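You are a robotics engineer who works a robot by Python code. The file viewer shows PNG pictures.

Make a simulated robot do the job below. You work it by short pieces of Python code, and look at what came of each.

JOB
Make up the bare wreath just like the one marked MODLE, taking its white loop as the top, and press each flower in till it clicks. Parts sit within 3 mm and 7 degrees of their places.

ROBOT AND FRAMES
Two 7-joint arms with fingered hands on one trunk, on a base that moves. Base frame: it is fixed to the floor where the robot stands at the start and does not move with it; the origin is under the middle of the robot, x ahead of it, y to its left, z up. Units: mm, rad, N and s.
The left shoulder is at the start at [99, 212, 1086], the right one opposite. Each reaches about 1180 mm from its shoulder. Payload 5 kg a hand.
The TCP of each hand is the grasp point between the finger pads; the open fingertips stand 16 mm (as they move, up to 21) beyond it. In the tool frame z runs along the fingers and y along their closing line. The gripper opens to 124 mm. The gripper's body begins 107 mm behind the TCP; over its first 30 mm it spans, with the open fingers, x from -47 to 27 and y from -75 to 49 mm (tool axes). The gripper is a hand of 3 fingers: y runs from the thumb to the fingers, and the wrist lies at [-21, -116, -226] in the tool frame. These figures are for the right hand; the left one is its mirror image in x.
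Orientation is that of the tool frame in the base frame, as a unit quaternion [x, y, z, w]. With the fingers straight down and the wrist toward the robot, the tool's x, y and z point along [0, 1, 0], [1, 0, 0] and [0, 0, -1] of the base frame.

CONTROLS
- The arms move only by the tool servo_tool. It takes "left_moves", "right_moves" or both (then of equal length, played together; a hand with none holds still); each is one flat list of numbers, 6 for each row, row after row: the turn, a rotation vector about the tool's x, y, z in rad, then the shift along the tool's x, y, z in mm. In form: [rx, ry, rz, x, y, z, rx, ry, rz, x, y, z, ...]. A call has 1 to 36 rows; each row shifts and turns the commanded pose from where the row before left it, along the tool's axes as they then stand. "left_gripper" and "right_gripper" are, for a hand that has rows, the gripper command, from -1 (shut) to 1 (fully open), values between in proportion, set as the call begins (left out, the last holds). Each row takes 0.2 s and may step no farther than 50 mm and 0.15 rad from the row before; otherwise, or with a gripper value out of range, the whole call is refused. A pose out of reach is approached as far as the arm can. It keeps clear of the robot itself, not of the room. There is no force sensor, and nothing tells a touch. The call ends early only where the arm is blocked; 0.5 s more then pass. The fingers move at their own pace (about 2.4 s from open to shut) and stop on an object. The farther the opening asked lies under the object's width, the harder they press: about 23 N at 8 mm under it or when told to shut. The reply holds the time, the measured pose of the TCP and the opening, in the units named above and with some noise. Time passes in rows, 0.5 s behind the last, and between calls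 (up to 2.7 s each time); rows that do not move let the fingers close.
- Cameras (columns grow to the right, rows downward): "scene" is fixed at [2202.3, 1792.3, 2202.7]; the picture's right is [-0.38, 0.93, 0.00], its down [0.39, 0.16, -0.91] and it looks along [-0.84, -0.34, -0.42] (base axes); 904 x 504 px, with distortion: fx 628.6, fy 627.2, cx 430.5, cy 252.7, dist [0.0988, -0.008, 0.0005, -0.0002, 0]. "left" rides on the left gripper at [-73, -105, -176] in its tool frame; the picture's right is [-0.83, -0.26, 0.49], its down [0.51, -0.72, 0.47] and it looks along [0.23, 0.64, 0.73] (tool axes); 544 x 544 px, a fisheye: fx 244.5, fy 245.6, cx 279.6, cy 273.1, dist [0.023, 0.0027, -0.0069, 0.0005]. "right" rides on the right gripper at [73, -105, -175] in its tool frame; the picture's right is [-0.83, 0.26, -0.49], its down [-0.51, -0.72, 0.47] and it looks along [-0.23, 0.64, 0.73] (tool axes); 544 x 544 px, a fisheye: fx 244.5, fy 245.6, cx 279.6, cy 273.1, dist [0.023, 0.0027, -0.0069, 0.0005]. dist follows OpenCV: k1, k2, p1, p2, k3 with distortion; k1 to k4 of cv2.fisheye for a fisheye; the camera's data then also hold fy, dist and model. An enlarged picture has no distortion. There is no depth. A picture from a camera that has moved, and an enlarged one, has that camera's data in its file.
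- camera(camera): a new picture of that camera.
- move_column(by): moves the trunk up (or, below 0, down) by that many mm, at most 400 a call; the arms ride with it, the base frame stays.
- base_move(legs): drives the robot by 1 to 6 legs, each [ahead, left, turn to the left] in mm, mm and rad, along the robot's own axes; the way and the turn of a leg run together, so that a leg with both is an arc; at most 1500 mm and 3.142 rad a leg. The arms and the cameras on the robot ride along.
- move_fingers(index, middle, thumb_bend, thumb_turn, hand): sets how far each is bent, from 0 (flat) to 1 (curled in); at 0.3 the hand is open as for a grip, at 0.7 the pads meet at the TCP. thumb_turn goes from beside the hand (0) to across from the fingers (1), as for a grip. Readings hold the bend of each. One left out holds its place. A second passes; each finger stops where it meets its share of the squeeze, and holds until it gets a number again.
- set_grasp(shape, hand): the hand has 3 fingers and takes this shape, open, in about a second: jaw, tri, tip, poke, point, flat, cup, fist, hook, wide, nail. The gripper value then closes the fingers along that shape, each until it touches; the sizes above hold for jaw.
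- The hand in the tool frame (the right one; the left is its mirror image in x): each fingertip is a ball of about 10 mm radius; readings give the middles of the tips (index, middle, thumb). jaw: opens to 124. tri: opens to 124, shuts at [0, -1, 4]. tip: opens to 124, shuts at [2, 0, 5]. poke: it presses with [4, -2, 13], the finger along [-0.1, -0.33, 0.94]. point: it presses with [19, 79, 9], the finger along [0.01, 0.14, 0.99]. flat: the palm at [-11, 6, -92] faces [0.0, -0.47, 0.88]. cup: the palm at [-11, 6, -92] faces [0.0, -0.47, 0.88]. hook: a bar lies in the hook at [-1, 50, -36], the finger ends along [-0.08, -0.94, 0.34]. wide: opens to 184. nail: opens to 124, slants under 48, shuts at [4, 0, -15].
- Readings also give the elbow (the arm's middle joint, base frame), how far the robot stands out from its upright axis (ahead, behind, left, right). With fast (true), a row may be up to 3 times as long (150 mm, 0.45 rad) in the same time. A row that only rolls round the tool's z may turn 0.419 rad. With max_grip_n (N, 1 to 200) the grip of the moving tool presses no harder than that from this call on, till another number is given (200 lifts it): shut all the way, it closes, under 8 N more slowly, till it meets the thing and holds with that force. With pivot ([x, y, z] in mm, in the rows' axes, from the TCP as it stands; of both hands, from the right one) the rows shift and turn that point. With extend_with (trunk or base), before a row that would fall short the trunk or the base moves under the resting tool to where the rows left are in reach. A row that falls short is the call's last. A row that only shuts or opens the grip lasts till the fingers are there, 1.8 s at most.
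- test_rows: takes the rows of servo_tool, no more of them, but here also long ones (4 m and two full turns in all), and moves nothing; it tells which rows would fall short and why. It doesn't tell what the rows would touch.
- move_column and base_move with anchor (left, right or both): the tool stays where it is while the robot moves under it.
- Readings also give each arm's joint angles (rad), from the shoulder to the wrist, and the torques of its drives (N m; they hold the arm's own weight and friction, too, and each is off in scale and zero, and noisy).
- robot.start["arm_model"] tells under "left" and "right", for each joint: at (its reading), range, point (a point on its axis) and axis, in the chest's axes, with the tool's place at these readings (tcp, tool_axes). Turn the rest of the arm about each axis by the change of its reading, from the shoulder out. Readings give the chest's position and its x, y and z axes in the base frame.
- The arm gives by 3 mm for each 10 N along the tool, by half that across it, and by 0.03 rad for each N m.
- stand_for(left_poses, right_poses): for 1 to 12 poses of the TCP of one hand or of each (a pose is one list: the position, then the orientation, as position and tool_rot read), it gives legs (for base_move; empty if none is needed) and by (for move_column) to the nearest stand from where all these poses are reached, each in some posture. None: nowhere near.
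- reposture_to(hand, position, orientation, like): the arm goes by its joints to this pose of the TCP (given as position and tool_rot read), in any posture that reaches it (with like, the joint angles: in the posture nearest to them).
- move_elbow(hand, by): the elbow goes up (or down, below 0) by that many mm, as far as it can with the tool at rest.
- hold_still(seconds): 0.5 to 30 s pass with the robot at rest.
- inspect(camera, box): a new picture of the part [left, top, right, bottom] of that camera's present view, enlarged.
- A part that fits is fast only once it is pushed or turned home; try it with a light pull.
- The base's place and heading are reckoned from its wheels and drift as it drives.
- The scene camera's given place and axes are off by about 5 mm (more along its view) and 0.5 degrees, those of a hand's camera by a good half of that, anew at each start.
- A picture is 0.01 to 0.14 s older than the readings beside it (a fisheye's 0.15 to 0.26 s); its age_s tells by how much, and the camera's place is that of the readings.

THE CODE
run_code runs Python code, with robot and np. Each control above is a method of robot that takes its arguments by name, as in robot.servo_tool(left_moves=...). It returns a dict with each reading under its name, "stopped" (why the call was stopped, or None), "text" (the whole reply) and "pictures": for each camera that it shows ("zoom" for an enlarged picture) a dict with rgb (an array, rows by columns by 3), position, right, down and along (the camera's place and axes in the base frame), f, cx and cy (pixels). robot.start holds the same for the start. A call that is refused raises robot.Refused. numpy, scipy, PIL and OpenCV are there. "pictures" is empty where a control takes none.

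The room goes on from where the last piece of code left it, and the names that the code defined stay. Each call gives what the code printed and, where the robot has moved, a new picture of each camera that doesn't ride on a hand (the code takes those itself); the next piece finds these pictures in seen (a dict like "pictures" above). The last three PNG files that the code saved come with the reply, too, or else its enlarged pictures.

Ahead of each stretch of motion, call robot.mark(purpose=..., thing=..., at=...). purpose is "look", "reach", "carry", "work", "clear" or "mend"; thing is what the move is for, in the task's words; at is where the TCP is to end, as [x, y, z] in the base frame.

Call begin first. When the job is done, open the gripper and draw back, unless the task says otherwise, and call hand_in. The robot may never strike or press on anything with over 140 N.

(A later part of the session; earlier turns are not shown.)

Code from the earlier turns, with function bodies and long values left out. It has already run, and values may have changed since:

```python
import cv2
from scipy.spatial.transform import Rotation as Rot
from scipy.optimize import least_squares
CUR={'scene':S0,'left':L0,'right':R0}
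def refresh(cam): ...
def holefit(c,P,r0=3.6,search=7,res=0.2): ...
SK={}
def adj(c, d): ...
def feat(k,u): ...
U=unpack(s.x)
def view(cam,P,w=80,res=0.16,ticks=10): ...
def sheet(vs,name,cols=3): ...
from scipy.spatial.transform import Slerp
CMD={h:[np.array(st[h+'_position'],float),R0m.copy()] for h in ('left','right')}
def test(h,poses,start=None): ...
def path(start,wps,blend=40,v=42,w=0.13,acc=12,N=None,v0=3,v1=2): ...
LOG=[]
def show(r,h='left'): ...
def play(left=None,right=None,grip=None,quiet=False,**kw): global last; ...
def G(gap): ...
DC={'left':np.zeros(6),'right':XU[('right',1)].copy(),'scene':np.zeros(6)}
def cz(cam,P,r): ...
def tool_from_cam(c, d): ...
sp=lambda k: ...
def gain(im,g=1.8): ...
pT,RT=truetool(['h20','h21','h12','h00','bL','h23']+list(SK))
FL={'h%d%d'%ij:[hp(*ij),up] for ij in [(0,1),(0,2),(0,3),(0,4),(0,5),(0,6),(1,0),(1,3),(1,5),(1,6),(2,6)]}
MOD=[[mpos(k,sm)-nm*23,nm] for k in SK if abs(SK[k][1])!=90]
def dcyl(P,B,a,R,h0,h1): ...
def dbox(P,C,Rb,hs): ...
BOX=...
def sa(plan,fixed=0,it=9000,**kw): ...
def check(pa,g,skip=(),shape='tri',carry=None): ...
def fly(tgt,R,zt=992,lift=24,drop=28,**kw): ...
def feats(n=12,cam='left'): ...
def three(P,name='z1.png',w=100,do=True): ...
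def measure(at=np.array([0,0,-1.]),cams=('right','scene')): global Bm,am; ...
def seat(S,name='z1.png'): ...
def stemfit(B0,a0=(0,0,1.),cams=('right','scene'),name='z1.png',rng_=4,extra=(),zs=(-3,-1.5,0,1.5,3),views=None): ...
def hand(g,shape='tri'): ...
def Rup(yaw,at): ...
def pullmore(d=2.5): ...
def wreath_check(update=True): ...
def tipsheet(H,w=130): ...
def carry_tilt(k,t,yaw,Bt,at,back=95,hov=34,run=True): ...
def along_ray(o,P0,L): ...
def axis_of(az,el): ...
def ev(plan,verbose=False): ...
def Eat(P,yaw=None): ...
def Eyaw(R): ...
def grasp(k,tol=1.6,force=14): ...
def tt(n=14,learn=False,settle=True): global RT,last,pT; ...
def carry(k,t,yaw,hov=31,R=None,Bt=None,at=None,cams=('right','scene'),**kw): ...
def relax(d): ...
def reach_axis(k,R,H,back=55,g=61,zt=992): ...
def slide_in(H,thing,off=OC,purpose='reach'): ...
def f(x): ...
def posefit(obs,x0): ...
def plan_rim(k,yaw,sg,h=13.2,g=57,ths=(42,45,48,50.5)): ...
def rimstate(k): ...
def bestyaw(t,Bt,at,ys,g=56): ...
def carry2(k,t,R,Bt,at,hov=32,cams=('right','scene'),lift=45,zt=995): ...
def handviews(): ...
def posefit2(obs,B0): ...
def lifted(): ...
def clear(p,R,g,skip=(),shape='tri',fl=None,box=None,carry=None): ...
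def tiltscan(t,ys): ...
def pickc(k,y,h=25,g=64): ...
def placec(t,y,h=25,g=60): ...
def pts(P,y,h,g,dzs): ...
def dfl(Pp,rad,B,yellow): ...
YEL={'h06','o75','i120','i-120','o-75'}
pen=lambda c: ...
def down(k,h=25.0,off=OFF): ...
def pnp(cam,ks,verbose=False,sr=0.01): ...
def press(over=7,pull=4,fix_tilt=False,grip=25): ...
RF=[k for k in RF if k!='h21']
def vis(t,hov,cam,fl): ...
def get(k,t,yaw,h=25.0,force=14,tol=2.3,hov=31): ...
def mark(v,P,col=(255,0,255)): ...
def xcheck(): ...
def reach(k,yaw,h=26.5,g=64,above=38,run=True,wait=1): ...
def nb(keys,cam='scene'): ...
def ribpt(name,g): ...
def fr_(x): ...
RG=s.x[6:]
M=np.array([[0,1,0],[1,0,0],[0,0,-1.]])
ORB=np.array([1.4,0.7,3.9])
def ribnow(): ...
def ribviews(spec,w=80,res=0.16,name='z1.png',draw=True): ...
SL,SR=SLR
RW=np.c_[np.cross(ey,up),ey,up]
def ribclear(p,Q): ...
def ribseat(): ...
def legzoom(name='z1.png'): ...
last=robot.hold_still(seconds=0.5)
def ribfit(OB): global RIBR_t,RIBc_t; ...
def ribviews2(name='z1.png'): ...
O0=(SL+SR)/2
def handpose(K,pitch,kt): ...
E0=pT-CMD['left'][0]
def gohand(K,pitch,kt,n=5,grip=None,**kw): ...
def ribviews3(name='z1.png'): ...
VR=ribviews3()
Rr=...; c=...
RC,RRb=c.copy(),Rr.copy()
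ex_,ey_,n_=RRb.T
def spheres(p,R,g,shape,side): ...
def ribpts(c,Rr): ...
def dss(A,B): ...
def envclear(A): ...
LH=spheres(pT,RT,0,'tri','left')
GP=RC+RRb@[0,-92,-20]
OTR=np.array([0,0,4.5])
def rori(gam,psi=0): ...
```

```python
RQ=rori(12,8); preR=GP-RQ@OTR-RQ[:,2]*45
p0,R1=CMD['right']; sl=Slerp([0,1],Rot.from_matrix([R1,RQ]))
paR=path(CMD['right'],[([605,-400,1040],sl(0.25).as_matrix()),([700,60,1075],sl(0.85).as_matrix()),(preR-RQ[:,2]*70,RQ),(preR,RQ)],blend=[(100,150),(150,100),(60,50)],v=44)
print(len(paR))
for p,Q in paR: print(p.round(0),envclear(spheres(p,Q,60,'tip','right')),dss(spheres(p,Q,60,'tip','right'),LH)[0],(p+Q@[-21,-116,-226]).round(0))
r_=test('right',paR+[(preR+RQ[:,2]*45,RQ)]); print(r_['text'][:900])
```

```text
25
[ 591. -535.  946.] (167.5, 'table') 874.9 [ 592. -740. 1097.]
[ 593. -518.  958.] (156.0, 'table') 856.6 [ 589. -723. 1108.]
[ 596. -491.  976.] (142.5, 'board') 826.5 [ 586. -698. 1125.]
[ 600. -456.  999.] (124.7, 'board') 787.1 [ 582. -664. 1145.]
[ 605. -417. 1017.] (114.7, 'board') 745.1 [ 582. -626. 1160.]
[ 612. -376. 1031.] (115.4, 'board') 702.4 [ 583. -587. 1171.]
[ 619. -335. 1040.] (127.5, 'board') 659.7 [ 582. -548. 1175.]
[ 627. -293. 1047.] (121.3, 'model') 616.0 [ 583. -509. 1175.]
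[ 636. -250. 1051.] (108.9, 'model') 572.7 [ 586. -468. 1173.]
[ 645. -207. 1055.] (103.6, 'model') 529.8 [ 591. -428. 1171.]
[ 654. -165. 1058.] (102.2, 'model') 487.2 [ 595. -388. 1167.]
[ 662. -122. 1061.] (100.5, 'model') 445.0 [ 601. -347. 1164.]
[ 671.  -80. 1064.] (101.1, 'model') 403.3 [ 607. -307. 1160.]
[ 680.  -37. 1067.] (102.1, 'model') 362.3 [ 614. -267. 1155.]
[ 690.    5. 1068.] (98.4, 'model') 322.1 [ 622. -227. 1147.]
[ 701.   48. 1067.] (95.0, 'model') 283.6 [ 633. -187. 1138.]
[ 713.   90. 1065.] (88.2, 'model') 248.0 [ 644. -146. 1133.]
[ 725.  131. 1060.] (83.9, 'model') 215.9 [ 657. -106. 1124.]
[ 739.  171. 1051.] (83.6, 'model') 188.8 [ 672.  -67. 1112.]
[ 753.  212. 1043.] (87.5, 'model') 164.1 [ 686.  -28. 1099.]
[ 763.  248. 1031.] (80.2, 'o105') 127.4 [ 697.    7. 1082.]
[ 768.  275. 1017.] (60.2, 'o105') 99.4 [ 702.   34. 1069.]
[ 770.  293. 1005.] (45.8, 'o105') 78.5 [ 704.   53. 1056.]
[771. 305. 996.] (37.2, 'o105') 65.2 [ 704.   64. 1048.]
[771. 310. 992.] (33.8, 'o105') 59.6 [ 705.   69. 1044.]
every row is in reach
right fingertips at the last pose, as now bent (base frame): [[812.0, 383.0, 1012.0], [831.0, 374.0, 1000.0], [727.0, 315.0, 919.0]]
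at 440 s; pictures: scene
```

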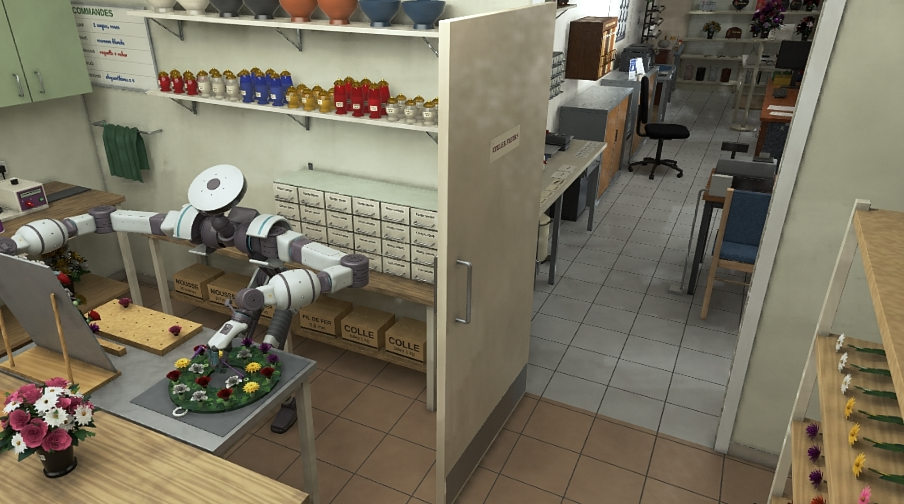

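```python
robot.mark(purpose='mend',thing='ribbon',at=(preR+RQ[:,2]*45).tolist())
last=robot.set_grasp(shape='tip',hand='right')
r=play(right=paR+[paR[-1]],right_gripper=G(35),quiet=True); last=robot.hold_still(seconds=0.5); show(last,'right'); show(last)
def rtool():
    return np.array(last['right_position']),Rot.from_quat(last['right_tool_rot']).as_matrix()
def circ3(v,P,r=10,col=(255,0,255)):
    d=P-v['c']['position']; n=v['P']-v['c']['position']; s=(n@n)/(d@n); Q=v['c']['position']+d*s-v['P']
    cv2.circle(v['im'],(int(round(v['m']+Q@v['ex']/v['res'])),int(round(v['m']+Q@v['ey']/v['res']))),int(round(r*s/v['res'])),col,1)
refresh('right'); refresh('left'); refresh('scene')
pR,RR_=rtool(); Pm=GP-RQ[:,2]*22
VR=[view(cm,Pm,125,0.25) for cm in('scene','left','right')]+[view('scene',SL+[10,-15,12],125,0.25)]
for v in VR:
    v['im']=gain(v['im'],1.3)
    for t_ in np.array(last['right_fingertips'])[[0,2]]: circ3(v,pR+RR_@t_)
    for n in ('nl','fl','nr','fr','legL','legR','tipL','tipR'): mark(v,RC+RRb@ribpt(n,RG),(0,255,0))
sheet(VR,'z1.png',3)
```

```text
!! time_s: 446.7
left_position: [761.3, 429.0, 908.3]
left_tool_rot: [0.738, 0.672, 0.036, 0.054]
left_finger_gap: 0.2
left_shape: tri
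left_bend: [0.7, 0.72, 0.71, 1.0]
left_fingertips: [[-12.1, 5.7, 4.8], [12.9, 2.9, 2.6], [-0.8, -5.1, 1.8]]
left_joint angles: [2.253, 1.374, -1.545, 1.936, 1.225, -0.948, 0.588]
left_joint torques: [27.94, -3.52, 16.7, 2.88, -1.0, 1.35, 0.17]
left_elbow: [227.2, 673.5, 1088.8]
right_position: [762.1, 243.1, 1032.1]
right_tool_rot: [0.311, 0.839, 0.424, -0.141]
right_finger_gap: 36.4
right_shape: tip
right_bend: [0.58, 0.93, 0.58, 1.0]
right_fingertips: [[1.0, 26.
t 447.2 stop None right pos [ 762.5  243.  1031.7] err [ -8.41 -66.88  39.43] rot err deg [-0.2   0.28  0.39] gap 36.4 
  tips [[1.0, 26.3, 4.5], [-13.2, -5.0, -56.9], [0.6, -28.8, 3.0]] bend [0.58, 0.93, 0.58, 1.0] 
  q [1.894, 0.442, -1.164, 1.782, -2.04, 0.428, -2.389] elbow [529.6, -386.8, 957.6] chest z 1091.1 
  tau [43.81, 0.22, 18.44, 3.45, -0.33, -1.68, 0.15]
t 447.2 stop None left pos [761.6 428.9 908.1] err [ 0.07 -2.89  1.22] rot err deg [-0.04  0.12 -0.09] gap 0.2 
  tips [[-12.1, 5.7, 4.8], [12.9, 2.9, 2.6], [-0.8, -5.1, 1.8]] bend [0.7, 0.72, 0.71, 1.0] 
  q [2.253, 1.374, -1.545, 1.936, 1.225, -0.948, 0.588] elbow [227.2, 673.5, 1088.8] chest z 1091.1 
  tau [28.71, -3.73, 17.63, 2.62, -1.01, 1.49, 0.08]
at 447 s; pictures: scene, z1.png
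```

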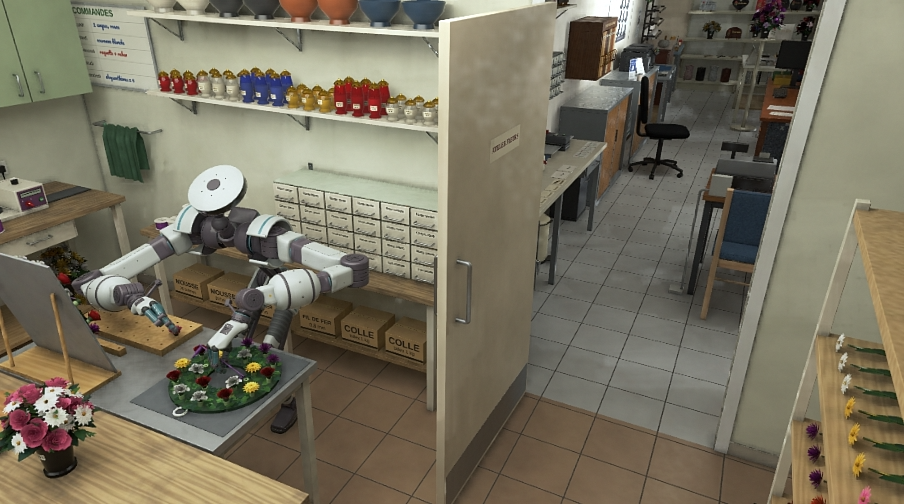

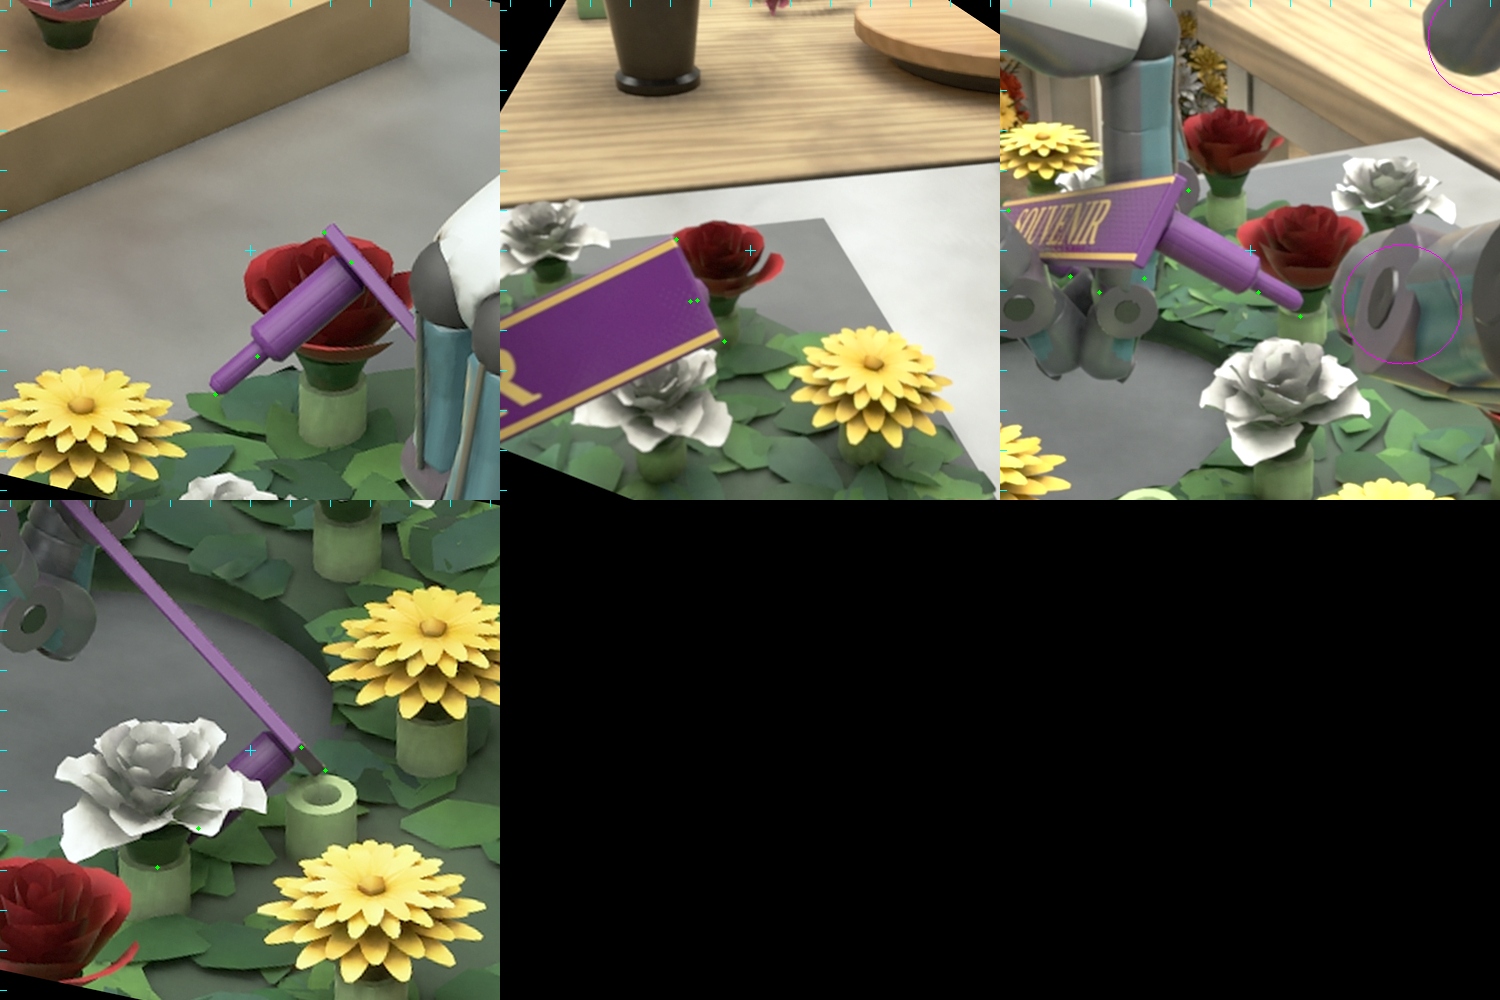

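```python
print(r['text'][600:]); print(r['stopped'])
print(robot.start['arm_model']['right']['range'])
v=view('scene',np.array([600,-200,950.]),700,0.7); sheet([v],'z1.png',1)
```

```text
3, 4.5], [-13.2, -5.0, -56.9], [0.6, -28.8, 3.0]]
right_joint angles: [1.894, 0.442, -1.164, 1.782, -2.042, 0.428, -2.388]
right_joint torques: [43.58, 0.6, 19.1, 4.32, -0.3, -1.59, 0.04]
right_elbow: [531.1, -386.1, 953.0]
right joints allow a turn about the tool's z of: [5.934, 0.0]
trunk travel left (down, up): [-269.0, 295.0]
robot x, y, heading: [3.6, 3.8, -0.001]
stands out: [817.0, 298.0, 753.0, 471.0]
chest position: [84.0, -0.4, 1091.1]
chest axes: [[0.8043, 0.0002, -0.5942], [-0.0002, 1.0, 0.0002], [0.5942, 0.0, 0.8043]]
stopped in row 23 (right hand): the arm was blocked; the commanded pose is now the measured one
stopped in row 23 (right hand): the arm was blocked; the commanded pose is now the measured one
[[-1.15192, 2.96706], [-0.40143, 2.56563], [-2.56563, 2.56563], [0.03491, 2.51327], [-2.86234, 2.86234], [-2.00713, 2.00713], [-3.00197, 3.00197]]
at 447 s; pictures: z1.png
```

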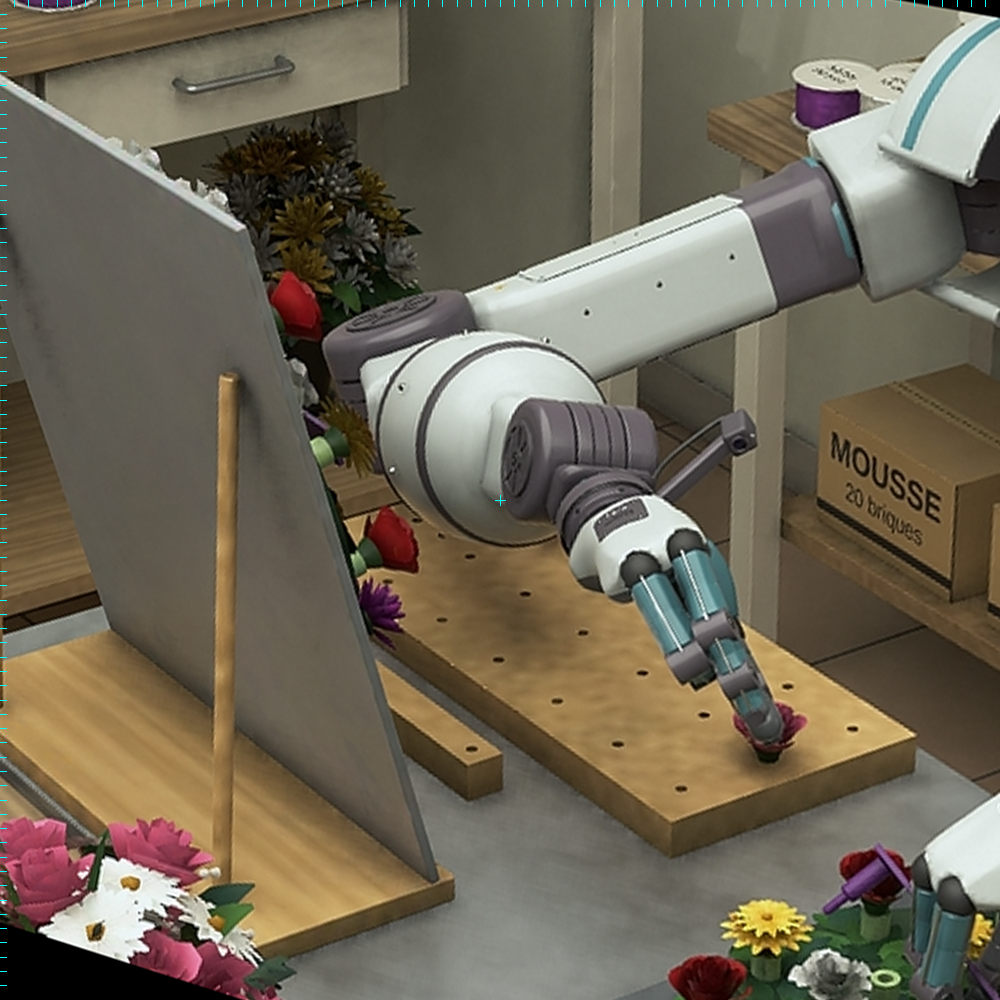

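```python
for k_ in ['h00','h20','h21','h11','h12','h22','h23','h13','h24','h14','bL']:
    P=feat(k_,U); Q,s_=holefit(cz('scene',P,20),P); print(k_,None if Q is None else (Q-P).round(2),round(s_,1))
V2=[view('scene',np.array([540,-330,900.]),260,0.4),view('scene',FL['h10'][0]+[0,0,10],260,0.4)]
sheet(V2,'z1.png',2)
print([ (L_['time_s'],L_.get('left joints allow a turn about the tool\'s z of'),L_.get('right joints allow a turn about the tool\'s z of')) for L_ in LOG[-6:]])
```

```text
h00 [ 0.01 -0.09  0.  ] 7.7
h20 [-0.06 -0.1   0.  ] 7.7
h21 [-0.07 -0.03  0.  ] 7.6
h11 [-0.   -0.05  0.  ] 7.8
h12 [0.01 0.03 0.  ] 7.7
h22 [-0.01 -0.05  0.  ] 7.7
h23 [0.06 0.02 0.  ] 7.5
h13 [0.03 0.05 0.  ] 7.6
h24 [0.11 0.02 0.  ] 7.6
h14 [0.11 0.14 0.  ] 7.5
bL [0.02 0.1  0.  ] 7.8
[(430.7, [3.142, -2.793], None), (433.5, [3.142, -2.793], None), (435.3, [3.142, -2.618], None), (437.0, [3.142, -2.793], None), (439.2, [3.316, -2.443], None), (446.7, None, [5.934, 0.0])]
at 447 s; pictures: z1.png
```

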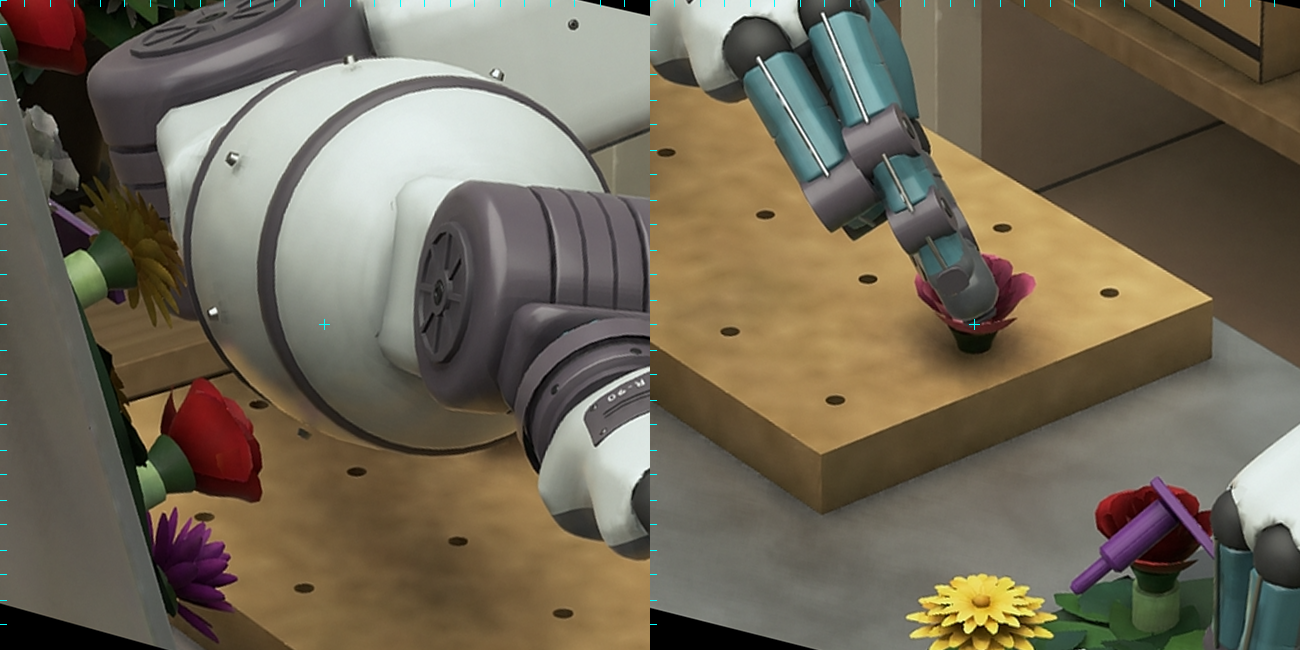

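```python
CMD['right']=list(rtool())
AM=robot.start['arm_model']
def fk2(side,q,rd=None):
    rd=rd or last; m=AM[side]; C=np.array(rd['chest position']); A=np.array(rd['chest axes']).T
    R=np.eye(3); t=np.zeros(3); pts=[]
    for i in range(7):
        pt=np.array(m['point'][i]); ax=np.array(m['axis'][i]); pts.append(R@pt+t)
        Ri=Rot.from_rotvec(ax/np.linalg.norm(ax)*(q[i]-m['at'][i])).as_matrix(); t=R@(pt-Ri@pt)+t; R=R@Ri
    return C+A@(R@np.array(m['tcp'])+t),A@R@np.array(m['tool_axes']).T,[C+A@p_ for p_ in pts]
q0=np.array(last['right_joint angles']); p_,R_,J_=fk2('right',q0); print(p_,J_[3],J_[5],np.degrees(Rot.from_matrix(R_@CMD['right'][1].T).as_rotvec()))
def ik(side,q0,p,R,ez):
    def f(q):
        p_,R_,J_=fk2(side,q); return np.r_[p_-p,Rot.from_matrix(R_@R.T).as_rotvec()*200,(J_[3][2]-ez)*0.3]
    s=least_squares(f,q0); return s.x,fk2(side,s.x)[2][3],np.abs(s.fun).max()
for nm,p in (('now',CMD['right'][0]),('pre',preR),('grip',preR+RQ[:,2]*45)):
    q=q0.copy()
    for ez in (957,1000,1050,1100,1150,1200):
        q,E_,e_=ik('right',q,p,RQ,ez); print(nm,ez,q.round(2),E_.round(0),round(e_,2))
```

```text
[ 762.24  242.87 1030.95] [ 529.44 -386.91  955.12] [ 697.77    2.4  1083.33] [ 0.03 -0.08 -0.09]
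now 957 [ 1.9   0.44 -1.17  1.79 -2.06  0.42 -2.36] [ 530. -388.  957.] 0.0
now 1000 [ 2.01  0.48 -1.31  1.79 -2.12  0.33 -2.22] [ 534. -401. 1000.] 0.0
now 1050 [ 2.13  0.5  -1.47  1.79 -2.29  0.23 -1.95] [ 537. -409. 1050.] 0.0
now 1100 [ 2.26  0.5  -1.63  1.78 -2.71  0.15 -1.43] [ 537. -410. 1100.] 0.0
now 1150 [ 2.39  0.49 -1.79  1.78 -3.46  0.14 -0.59] [ 534. -404. 1150.] 0.0
now 1200 [ 2.51  0.45 -1.95  1.79 -3.96  0.21  0.02] [ 529. -390. 1200.] 0.0
pre 957 [ 1.92  0.33 -1.28  1.68 -2.24  0.35 -2.21] [ 548. -335.  957.] 0.0
pre 1000 [ 2.02  0.35 -1.41  1.68 -2.39  0.27 -1.97] [ 554. -345. 1000.] 0.0
pre 1050 [ 2.14  0.36 -1.56  1.68 -2.72  0.2  -1.52] [ 559. -349. 1050.] 0.0
pre 1100 [ 2.26  0.36 -1.72  1.68 -3.27  0.18 -0.86] [ 561. -346. 1100.] 0.0
pre 1150 [ 2.38  0.33 -1.87  1.68 -3.74  0.22 -0.27] [ 559. -335. 1150.] 0.0
pre 1200 [ 2.5   0.29 -2.02  1.68 -3.99  0.31  0.1 ] [ 553. -316. 1200.] 0.0
grip 957 [ 1.93  0.27 -1.34  1.62 -2.38  0.3  -2.08] [ 555. -306.  957.] 0.0
grip 1000 [ 2.03  0.29 -1.48  1.62 -2.6   0.23 -1.75] [ 563. -313. 1000.] 0.0
grip 1050 [ 2.15  0.29 -1.63  1.62 -3.04  0.19 -1.19] [ 568. -314. 1050.] 0.0
grip 1100 [ 2.27  0.27 -1.78  1.62 -3.54  0.21 -0.58] [ 570. -308. 1100.] 0.0
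grip 1150 [ 2.38  0.24 -1.93  1.62 -3.86  0.28 -0.13] [ 568. -294. 1150.] 0.0
grip 1200 [ 2.5   0.19 -2.08  1.62 -4.02  0.38  0.16] [ 561. -271. 1200.] 0.0
at 447 s; pictures: none, as the robot has not moved
```

```python
def iktrack(q,p0,R0,p1,R1,ez0,ez1,n=12):
    sl=Slerp([0,1],Rot.from_matrix([R0,R1])); mx=[]
    for s_ in np.linspace(0,1,n+1)[1:]:
        q,E_,e_=ik('right',q,p0+(p1-p0)*s_,sl(s_).as_matrix(),ez0+(ez1-ez0)*s_); mx.append(q)
    return q,E_,np.array(mx)
for gam in (0,15,30,45,60,75):
  for psi in (-15,0,12):
    Q=rori(gam,psi); p=GP-Q@OTR
    q,E_,mx=iktrack(q0,CMD['right'][0],CMD['right'][1],p,Q,957,1090)
    print(gam,psi,'q',q.round(2),'elb',E_.round(0),'wr',(p+Q@[-21,-116,-226]).round(0),'env',envclear(spheres(p,Q,34,'tip','right')),'left',dss(spheres(p,Q,34,'tip','right'),LH)[0],'rib',min(dss(spheres(p-Q[:,2]*s_,Q,34,'tip','right'),ribpts(RC,RRb)) for s_ in(0,10,20,30))[0])
```

```text
0 -15 q [ 2.26  0.2  -2.01  1.46 -4.68  0.68  0.82] elb [ 576. -273. 1090.] wr [746.  96. 915.] env (-14.3, 'board') left 34.6 rib 10.5
0 0 q [ 2.25  0.26 -1.9   1.62 -4.18  0.5   0.15] elb [ 572. -300. 1090.] wr [700. 101. 954.] env (11.6, 'h10') left 34.9 rib 10.5
0 12 q [ 2.25  0.26 -1.83  1.71 -3.66  0.55 -0.49] elb [ 571. -303. 1090.] wr [663. 116. 982.] env (14.1, 'h10') left 34.9 rib 10.5
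15 -15 q [ 2.25  0.21 -1.89  1.38  0.97  0.44 -4.83] elb [ 575. -280. 1090.] wr [783.  91. 968.] env (21.8, 'i60') left 27.2 rib 10.5
15 0 q [ 2.25  0.27 -1.77  1.53 -4.76  0.11  0.71] elb [ 571. -304. 1090.] wr [ 739.   97. 1009.] env (21.9, 'i60') left 26.8 rib 10.5
15 12 q [ 2.24  0.27 -1.7   1.63 -2.9   0.23 -1.28] elb [ 570. -308. 1090.] wr [ 702.  112. 1036.] env (22.0, 'i60') left 25.6 rib 10.5
30 -15 q [ 2.25  0.17 -1.78  1.24  0.1   0.52 -3.96] elb [ 578. -259. 1090.] wr [ 823.  101. 1016.] env (25.9, 'i60') left 17.5 rib 10.5
30 0 q [ 2.24  0.22 -1.66  1.39 -0.69  0.34 -3.38] elb [ 575. -281. 1090.] wr [ 782.  110. 1059.] env (26.0, 'i60') left 16.2 rib 10.5
30 12 q [ 2.23  0.23 -1.59  1.48 -1.51  0.37 -2.72] elb [ 574. -285. 1090.] wr [ 745.  124. 1087.] env (26.1, 'i60') left 14.8 rib 10.5
45 -15 q [ 2.24  0.07 -1.69  1.03 -0.31  0.83 -3.56] elb [ 580. -210. 1090.] wr [ 865.  127. 1058.] env (24.9, 'model') left 10.4 rib 8.8
45 0 q [ 2.23  0.11 -1.55  1.18 -0.82  0.73 -3.29] elb [ 580. -230. 1090.] wr [ 825.  138. 1102.] env (30.2, 'i60') left 8.7 rib 9.0
45 12 q [ 2.22  0.13 -1.48  1.28 -1.23  0.73 -3.06] elb [ 579. -236. 1090.] wr [ 788.  152. 1130.] env (30.3, 'i60') left 7.3 rib 9.1
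60 -15 q [ 2.23 -0.1  -1.6   0.7  -0.51  1.21 -3.43] elb [ 572. -127. 1090.] wr [ 904.  167. 1090.] env (28.1, 'i60') left 2.8 rib 7.5
60 0 q [ 2.22 -0.05 -1.44  0.88 -0.92  1.14 -3.32] elb [ 576. -151. 1090.] wr [ 866.  180. 1135.] env (28.2, 'i60') left 1.5 rib 7.7
60 12 q [ 2.22 -0.03 -1.37  1.02 -1.2   1.11 -3.23] elb [ 577. -163. 1090.] wr [ 829.  195. 1162.] env (28.3, 'i60') left -1.0 rib 7.8
75 -15 q [ 2.15 -0.47 -0.02  0.18 -2.22  1.75 -3.45] elb [ 528.    5. 1092.] wr [ 939.  217. 1111.] env (22.5, 'i60') left -0.2 rib 7.5
75 0 q [ 2.17 -0.42 -0.64  0.31 -1.76  1.69 -3.48] elb [ 529.    3. 1090.] wr [ 902.  234. 1155.] env (22.6, 'i60') left -8.8 rib 6.9
75 12 q [ 2.2  -0.27 -1.14  0.62 -1.41  1.52 -3.41] elb [ 553.  -54. 1090.] wr [ 864.  248. 1183.] env (22.7, 'i60') left -14.4 rib 5.7
at 447 s; pictures: none, as the robot has not moved
```

```python
print([k_ for k_ in r_.keys()])
for gam in (18,22,26,30):
  for psi in (15,22,30,38):
    Q=rori(gam,psi); p=GP-Q@OTR
    q,E_,mx=iktrack(q0,CMD['right'][0],CMD['right'][1],p,Q,957,1100)
    print(gam,psi,'q567',q[4:].round(2),'env',envclear(spheres(p,Q,34,'tip','right')),'left',dss(spheres(p,Q,34,'tip','right'),LH),'rib',min(dss(spheres(p-Q[:,2]*s_,Q,34,'tip','right'),ribpts(RC,RRb)) for s_ in(0,10,20,30))[0],'plate shut',dss(spheres(p,Q,12,'tip','right'),tuple(a_[16:] for a_ in ribpts(RC,RRb)))[0])
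# the left hand's regrip pose, for the clearance between the hands
def lpose(dp=6,yo=-8):
    R=Rot.from_rotvec(ey_*np.radians(dp)).as_matrix()@RRb@M; return RC+RRb@[0,yo,-1.6]-R@ORB,R
for dp in (0,6,10):
    p,R=lpose(dp); A=spheres(p,R,44,'tri','left'); print(dp,R[:,2],envclear(A),[dss(spheres(GP-rori(g_,s_)@OTR,rori(g_,s_),34,'tip','right'),A)[0] for g_,s_ in((22,22),(26,30))])
```

```text
['stopped', 'text', 'every row is in reach', 'right fingertips at the last pose, as now bent (base frame)', 'pictures']
18 15 q567 [-2.61  0.26 -1.58] env (22.8, 'i60') left (23.0, 2, 6) rib 10.5 plate shut 6.8
18 22 q567 [-2.62  0.42 -1.64] env (22.8, 'i60') left (22.1, 2, 6) rib 9.6 plate shut 5.8
18 30 q567 [-2.65  0.6  -1.7 ] env (22.9, 'i60') left (20.9, 2, 6) rib 8.5 plate shut 4.4
18 38 q567 [-2.69  0.77 -1.75] env (22.9, 'i60') left (19.7, 2, 6) rib 7.5 plate shut 3.2
22 15 q567 [-2.21  0.27 -2.  ] env (23.9, 'i60') left (20.0, 2, 6) rib 10.5 plate shut 6.7
22 22 q567 [-2.37  0.42 -1.91] env (23.9, 'i60') left (19.1, 2, 6) rib 9.8 plate shut 6.1
22 30 q567 [-2.48  0.59 -1.89] env (23.9, 'i60') left (18.0, 2, 6) rib 8.7 plate shut 4.7
22 38 q567 [-2.57  0.75 -1.89] env (24.0, 'i60') left (16.8, 2, 6) rib 7.7 plate shut 3.4
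26 15 q567 [-1.87  0.31 -2.35] env (25.0, 'i60') left (17.1, 2, 6) rib 10.5 plate shut 6.6
26 22 q567 [-2.14  0.44 -2.16] env (25.0, 'i60') left (16.3, 2, 6) rib 10.1 plate shut 6.4
26 30 q567 [-2.31  0.59 -2.08] env (25.0, 'i60') left (15.2, 2, 6) rib 9.0 plate shut 5.1
26 38 q567 [-2.44  0.75 -2.04] env (25.1, 'i60') left (14.1, 2, 6) rib 7.9 plate shut 3.8
30 15 q567 [-1.64  0.38 -2.59] env (26.1, 'i60') left (14.5, 2, 6) rib 10.5 plate shut 6.6
30 22 q567 [-1.93  0.48 -2.38] env (26.1, 'i60') left (13.6, 2, 6) rib 10.4 plate shut 6.6
30 30 q567 [-2.16  0.61 -2.26] env (26.2, 'i60') left (12.6, 2, 6) rib 9.3 plate shut 5.5
30 38 q567 [-2.31  0.75 -2.19] env (26.2, 'i60') left (11.5, 2, 6) rib 8.3 plate shut 4.2
0 [ 0.76 -0.29 -0.58] (7.3, 'i180') [41.7, 38.8]
6 [ 0.69 -0.32 -0.65] (13.7, 'i180') [40.8, 38.1]
10 [ 0.64 -0.33 -0.69] (15.7, 'i180') [40.3, 37.8]
at 447 s; pictures: none, as the robot has not moved
```

```python
RQ=rori(26,22)
robot.mark(purpose='mend',thing='ribbon',at=(GP-RQ@OTR).tolist())
last=robot.move_elbow(hand='right',by=120); show(last,'right'); print(last['stopped'], last['text'][-300:])
for k_ in('h05','h10'): pass
V2=[view('scene',FL['h05'][0]+[0,0,15],200,0.4),view('scene',np.array([560,-300,960.]),500,1.0)]; sheet(V2,'z1.png',2)
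```

```text
t 448.7 stop None right pos [ 761.8  243.  1031.4] err [-0.7  0.  -0.3] rot err deg [ 0.03  0.06 -0.13] gap 36.4 
  tips [[1.0, 26.3, 4.5], [-13.2, -5.0, -56.9], [0.6, -28.8, 3.0]] bend [0.58, 0.93, 0.58, 1.0] 
  q [2.187, 0.501, -1.538, 1.782, -2.382, 0.187, -1.81] elbow [536.8, -411.8, 1072.8] chest z 1090.6 
  tau [44.76, 0.19, 20.63, 0.09, -0.36, -1.25, -0.01]
None , -0.36, -1.25, -0.01]
right_elbow: [536.8, -411.8, 1072.8]
trunk travel left (down, up): [-269.0, 295.0]
robot x, y, heading: [3.7, 3.7, -0.001]
stands out: [817.0, 298.0, 753.0, 483.0]
chest position: [84.3, -0.3, 1090.6]
chest axes: [[0.8039, 0.0, -0.5947], [0.0, 1.0, 0.0], [0.5947, 0.0, 0.8039]]
at 449 s; pictures: scene, z1.png
```

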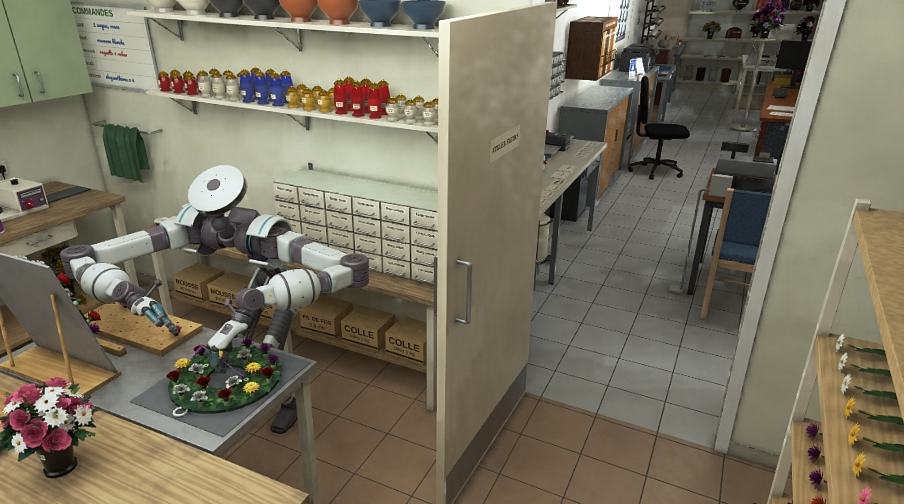

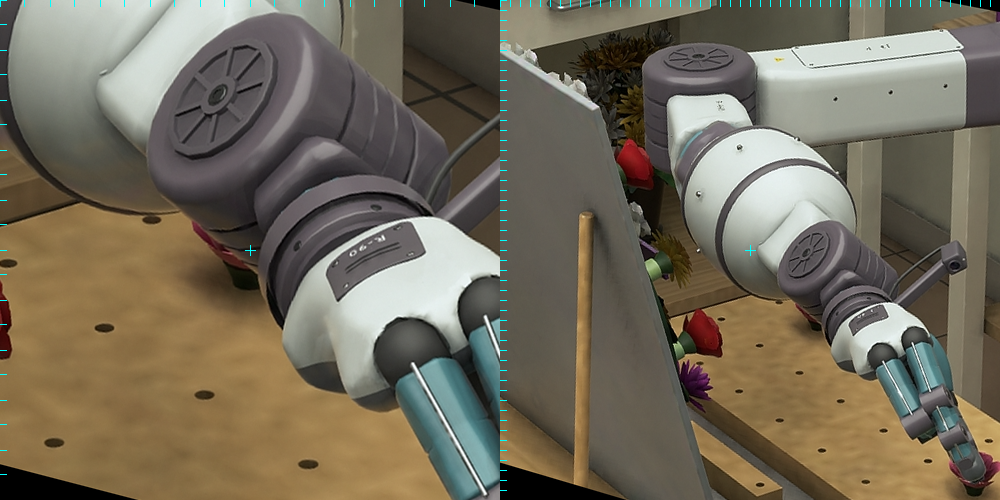

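```python
CMD['right']=list(CMD['right']); q0=np.array(last['right_joint angles'])
preR=GP-RQ@OTR-RQ[:,2]*72; p0,R1=CMD['right']
q,E_,mx=iktrack(q0,p0,R1,preR,RQ,1073,1090,n=6); print(mx[:,4:].round(2),E_,preR)
def armclear(q):
    p_,R_,J_=fk2('right',q); P=J_[3]+np.linspace(0,1,12)[:,None]*(J_[5]-J_[3]); return envclear((P,np.full(12,72.)))
print([armclear(q_) for q_ in mx])
sl=Slerp([0,1],Rot.from_matrix([R1,RQ]))
paR=[(p0+(preR-p0)*a_,sl(b_).as_matrix()) for a_,b_ in ((0.04,0.12),(0.18,0.36),(0.42,0.62),(0.7,0.85),(0.92,0.97),(1,1))]
print([(envclear(spheres(p,Q,36,'tip','right')),dss(spheres(p,Q,36,'tip','right'),LH)[0]) for p,Q in paR]); print(test('right',paR)['text'][:60])
```

```text
[[-2.22  0.25 -2.  ]
 [-2.13  0.31 -2.11]
 [-2.08  0.38 -2.18]
 [-2.04  0.44 -2.24]
 [-2.02  0.51 -2.29]
 [-2.    0.57 -2.34]] [ 566.96 -322.99 1090.  ] [ 766.7   306.93 1025.94]
[(86.0, 'model'), (90.7, 'model'), (95.0, 'model'), (99.7, 'model'), (104.5, 'model'), (110.6, 'h05')]
[((88.8, 'o105'), 132.1), ((86.3, 'o105'), 122.0), ((82.4, 'o105'), 105.3), ((79.3, 'o105'), 85.8), ((77.8, 'o105'), 71.1), ((77.5, 'o105'), 65.8)]
every row is in reach
right fingertips at the last pose, as
at 449 s; pictures: scene
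```

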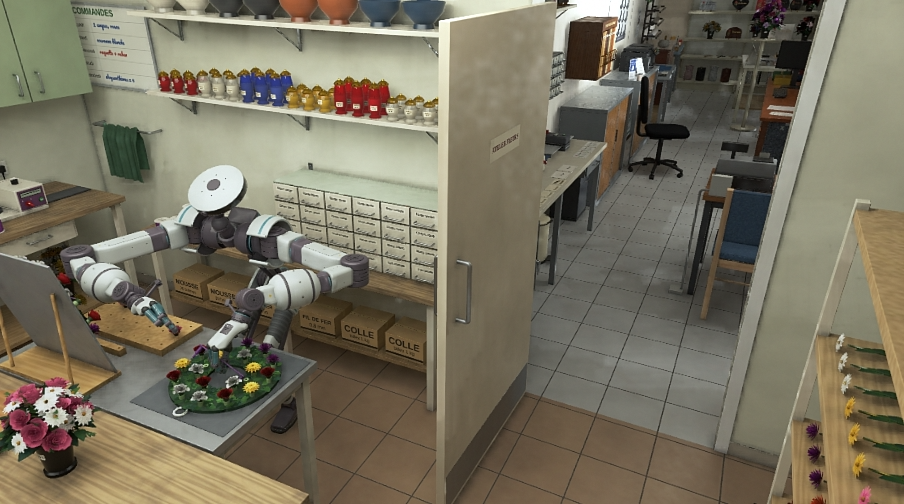

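```python
robot.mark(purpose='mend',thing='ribbon',at=(GP-RQ@OTR).tolist())
r=play(right=paR,right_gripper=G(31),quiet=True); last=robot.hold_still(seconds=0.5); print(r['stopped']); show(last,'right')
def rviews(Pm,w=125,off=np.zeros(3),name='z1.png',extra=True):
    refresh('right'); refresh('left'); refresh('scene'); pR,RR_=rtool()
    vs=[view(cm,Pm,w,w/500) for cm in('scene','left','right')]
    for v in vs:
        v['im']=gain(v['im'],1.3)
        for t_ in np.array(last['right_fingertips'])[[0,2]]: circ3(v,pR+RR_@t_+(off if v['cam']!='right' else 0))
        for n in ('nl','fl','nr','fr','legL','legR','tipL','tipR'): mark(v,RC+RRb@ribpt(n,RG),(0,255,0))
    sheet(vs,name,3); return vs
VR=rviews(GP-RQ[:,2]*40,w=150)
```

```text
None
t 451.0 stop None right pos [ 765.2  308.1 1026.1] err [-1.5   1.17  0.16] rot err deg [0.1  0.08 0.02] gap 28.1 
  tips [[0.4, 25.0, 6.1], [-13.2, -5.0, -56.9], [-0.4, -26.2, 3.0]] bend [0.58, 0.93, 0.61, 1.0] 
  q [2.588, 0.274, -1.897, 1.662, -2.1, 0.227, -1.885] elbow [541.2, -306.6, 1239.8] chest z 1090.3 
  tau [43.69, 4.13, 18.79, -6.04, -0.52, -0.99, 0.1]
at 451 s; pictures: scene, z1.png
```

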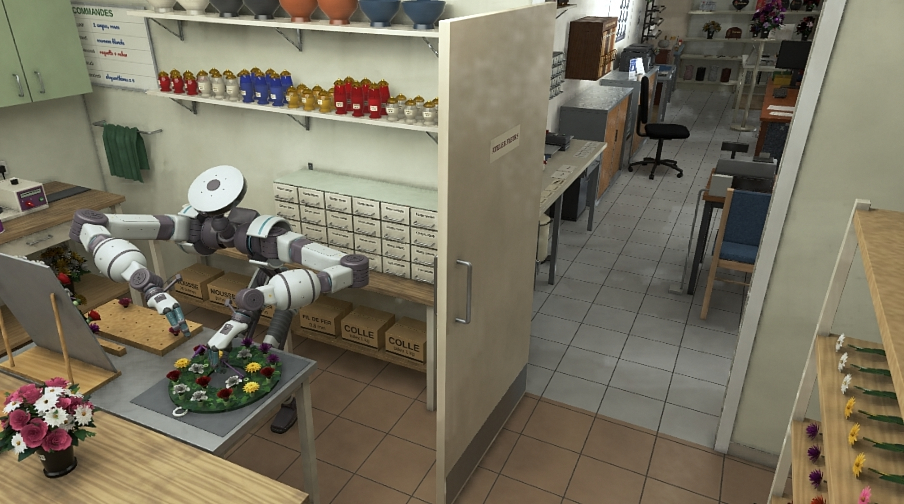

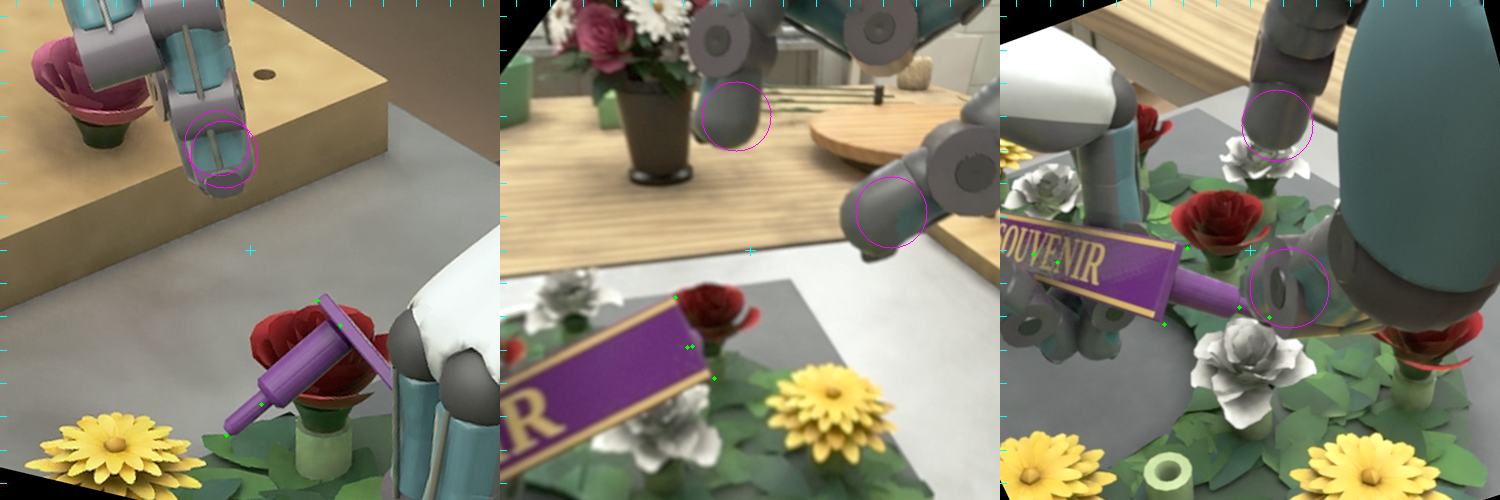

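```python
p0,R=CMD['right']; p0=p0.copy(); p1=GP-RQ@OTR-RQ[:,2]*28-np.array([0,2,-0.5])
r=play(right=[(p0+(p1-p0)*s_,R) for s_ in (0.12,0.4,0.72,0.93,1)],quiet=True); last=robot.hold_still(seconds=0.5); print(r['stopped']); show(last,'right')
VR=rviews(GP-RQ[:,2]*12,w=90)
```

```text
None
t 452.7 stop None right pos [770.5 331.2 989.6] err [ 0.37  1.77 -0.46] rot err deg [0.28 0.12 0.11] gap 28.1 
  tips [[0.4, 25.0, 6.1], [-13.2, -5.0, -56.9], [-0.4, -26.2, 3.0]] bend [0.58, 0.93, 0.61, 1.0] 
  q [2.457, 0.239, -1.84, 1.62, -2.213, 0.269, -1.873] elbow [559.2, -290.7, 1201.3] chest z 1099.9 
  tau [45.34, 3.7, 19.11, -4.38, -0.54, -1.01, 0.17]
at 453 s; pictures: scene, z1.png
```

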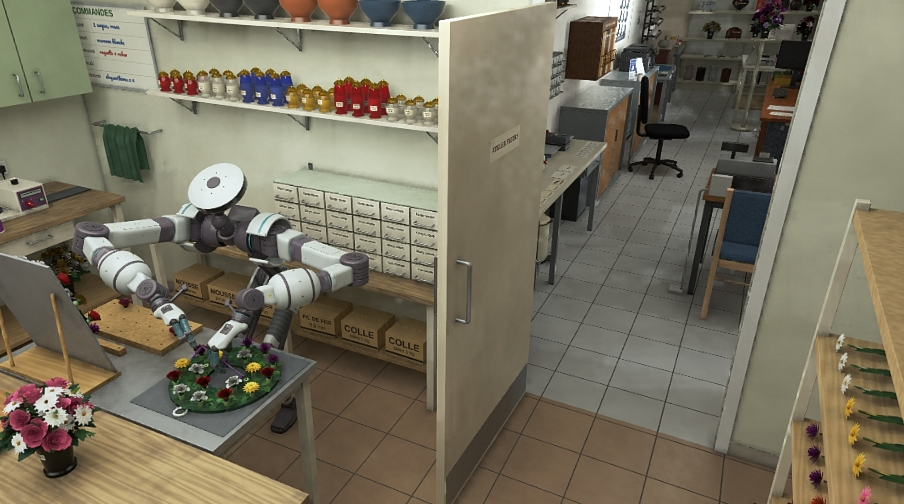

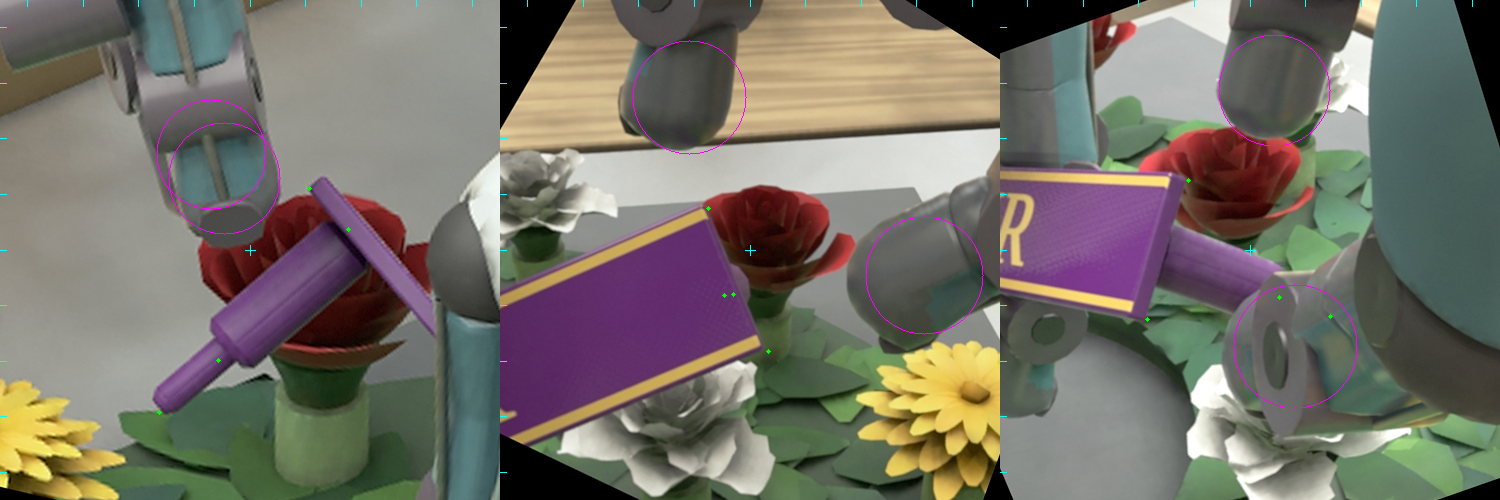

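```python
A_=[];b_=[]
for v,(du,dv) in zip(VR,((1.9,-2.6),(1.3,-0.5),(0.6,0))):
    A_+=[v['ex'],v['ey']]; b_+=[du,dv]
dG=np.linalg.lstsq(np.array(A_),np.array(b_),rcond=None)[0]; print(dG,dG@RQ)
pR,RR_=rtool(); mid=pR+RR_@np.array([0,-0.6,4.5]); d=GP+dG-mid; print(d@RQ)
p0,R=CMD['right']; p0=p0.copy(); z=R[:,2]; lat=d-z*(d@z)
robot.mark(purpose='mend',thing='ribbon',at=(p0+d).tolist())
r=play(right=[(p0+lat*a_+z*(d@z)*b_,R) for a_,b_ in ((0.8,0.12),(1,0.4),(1,0.72),(1,0.93),(1,1))],quiet=True); last=robot.hold_still(seconds=0.5); print(r['stopped']); show(last,'right')
VR=rviews(GP,w=80)
```

```text
[-1.99 -1.05  1.64] [ 1.49 -1.08 -2.09]
[ 1.87 -0.59 26.04]
None
t 454.5 stop None right pos [771.  345.1 967.8] err [ 0.67  0.54 -0.97] rot err deg [0.28 0.12 0.11] gap 28.1 
  tips [[0.4, 25.0, 6.1], [-13.2, -5.0, -56.9], [-0.4, -26.2, 3.0]] bend [0.58, 0.93, 0.61, 1.0] 
  q [2.4, 0.215, -1.815, 1.595, -2.264, 0.288, -1.868] elbow [565.5, -280.0, 1171.8] chest z 1099.9 
  tau [45.61, 2.85, 19.81, -3.9, -0.61, -0.96, 0.11]
at 455 s; pictures: scene, z1.png
```

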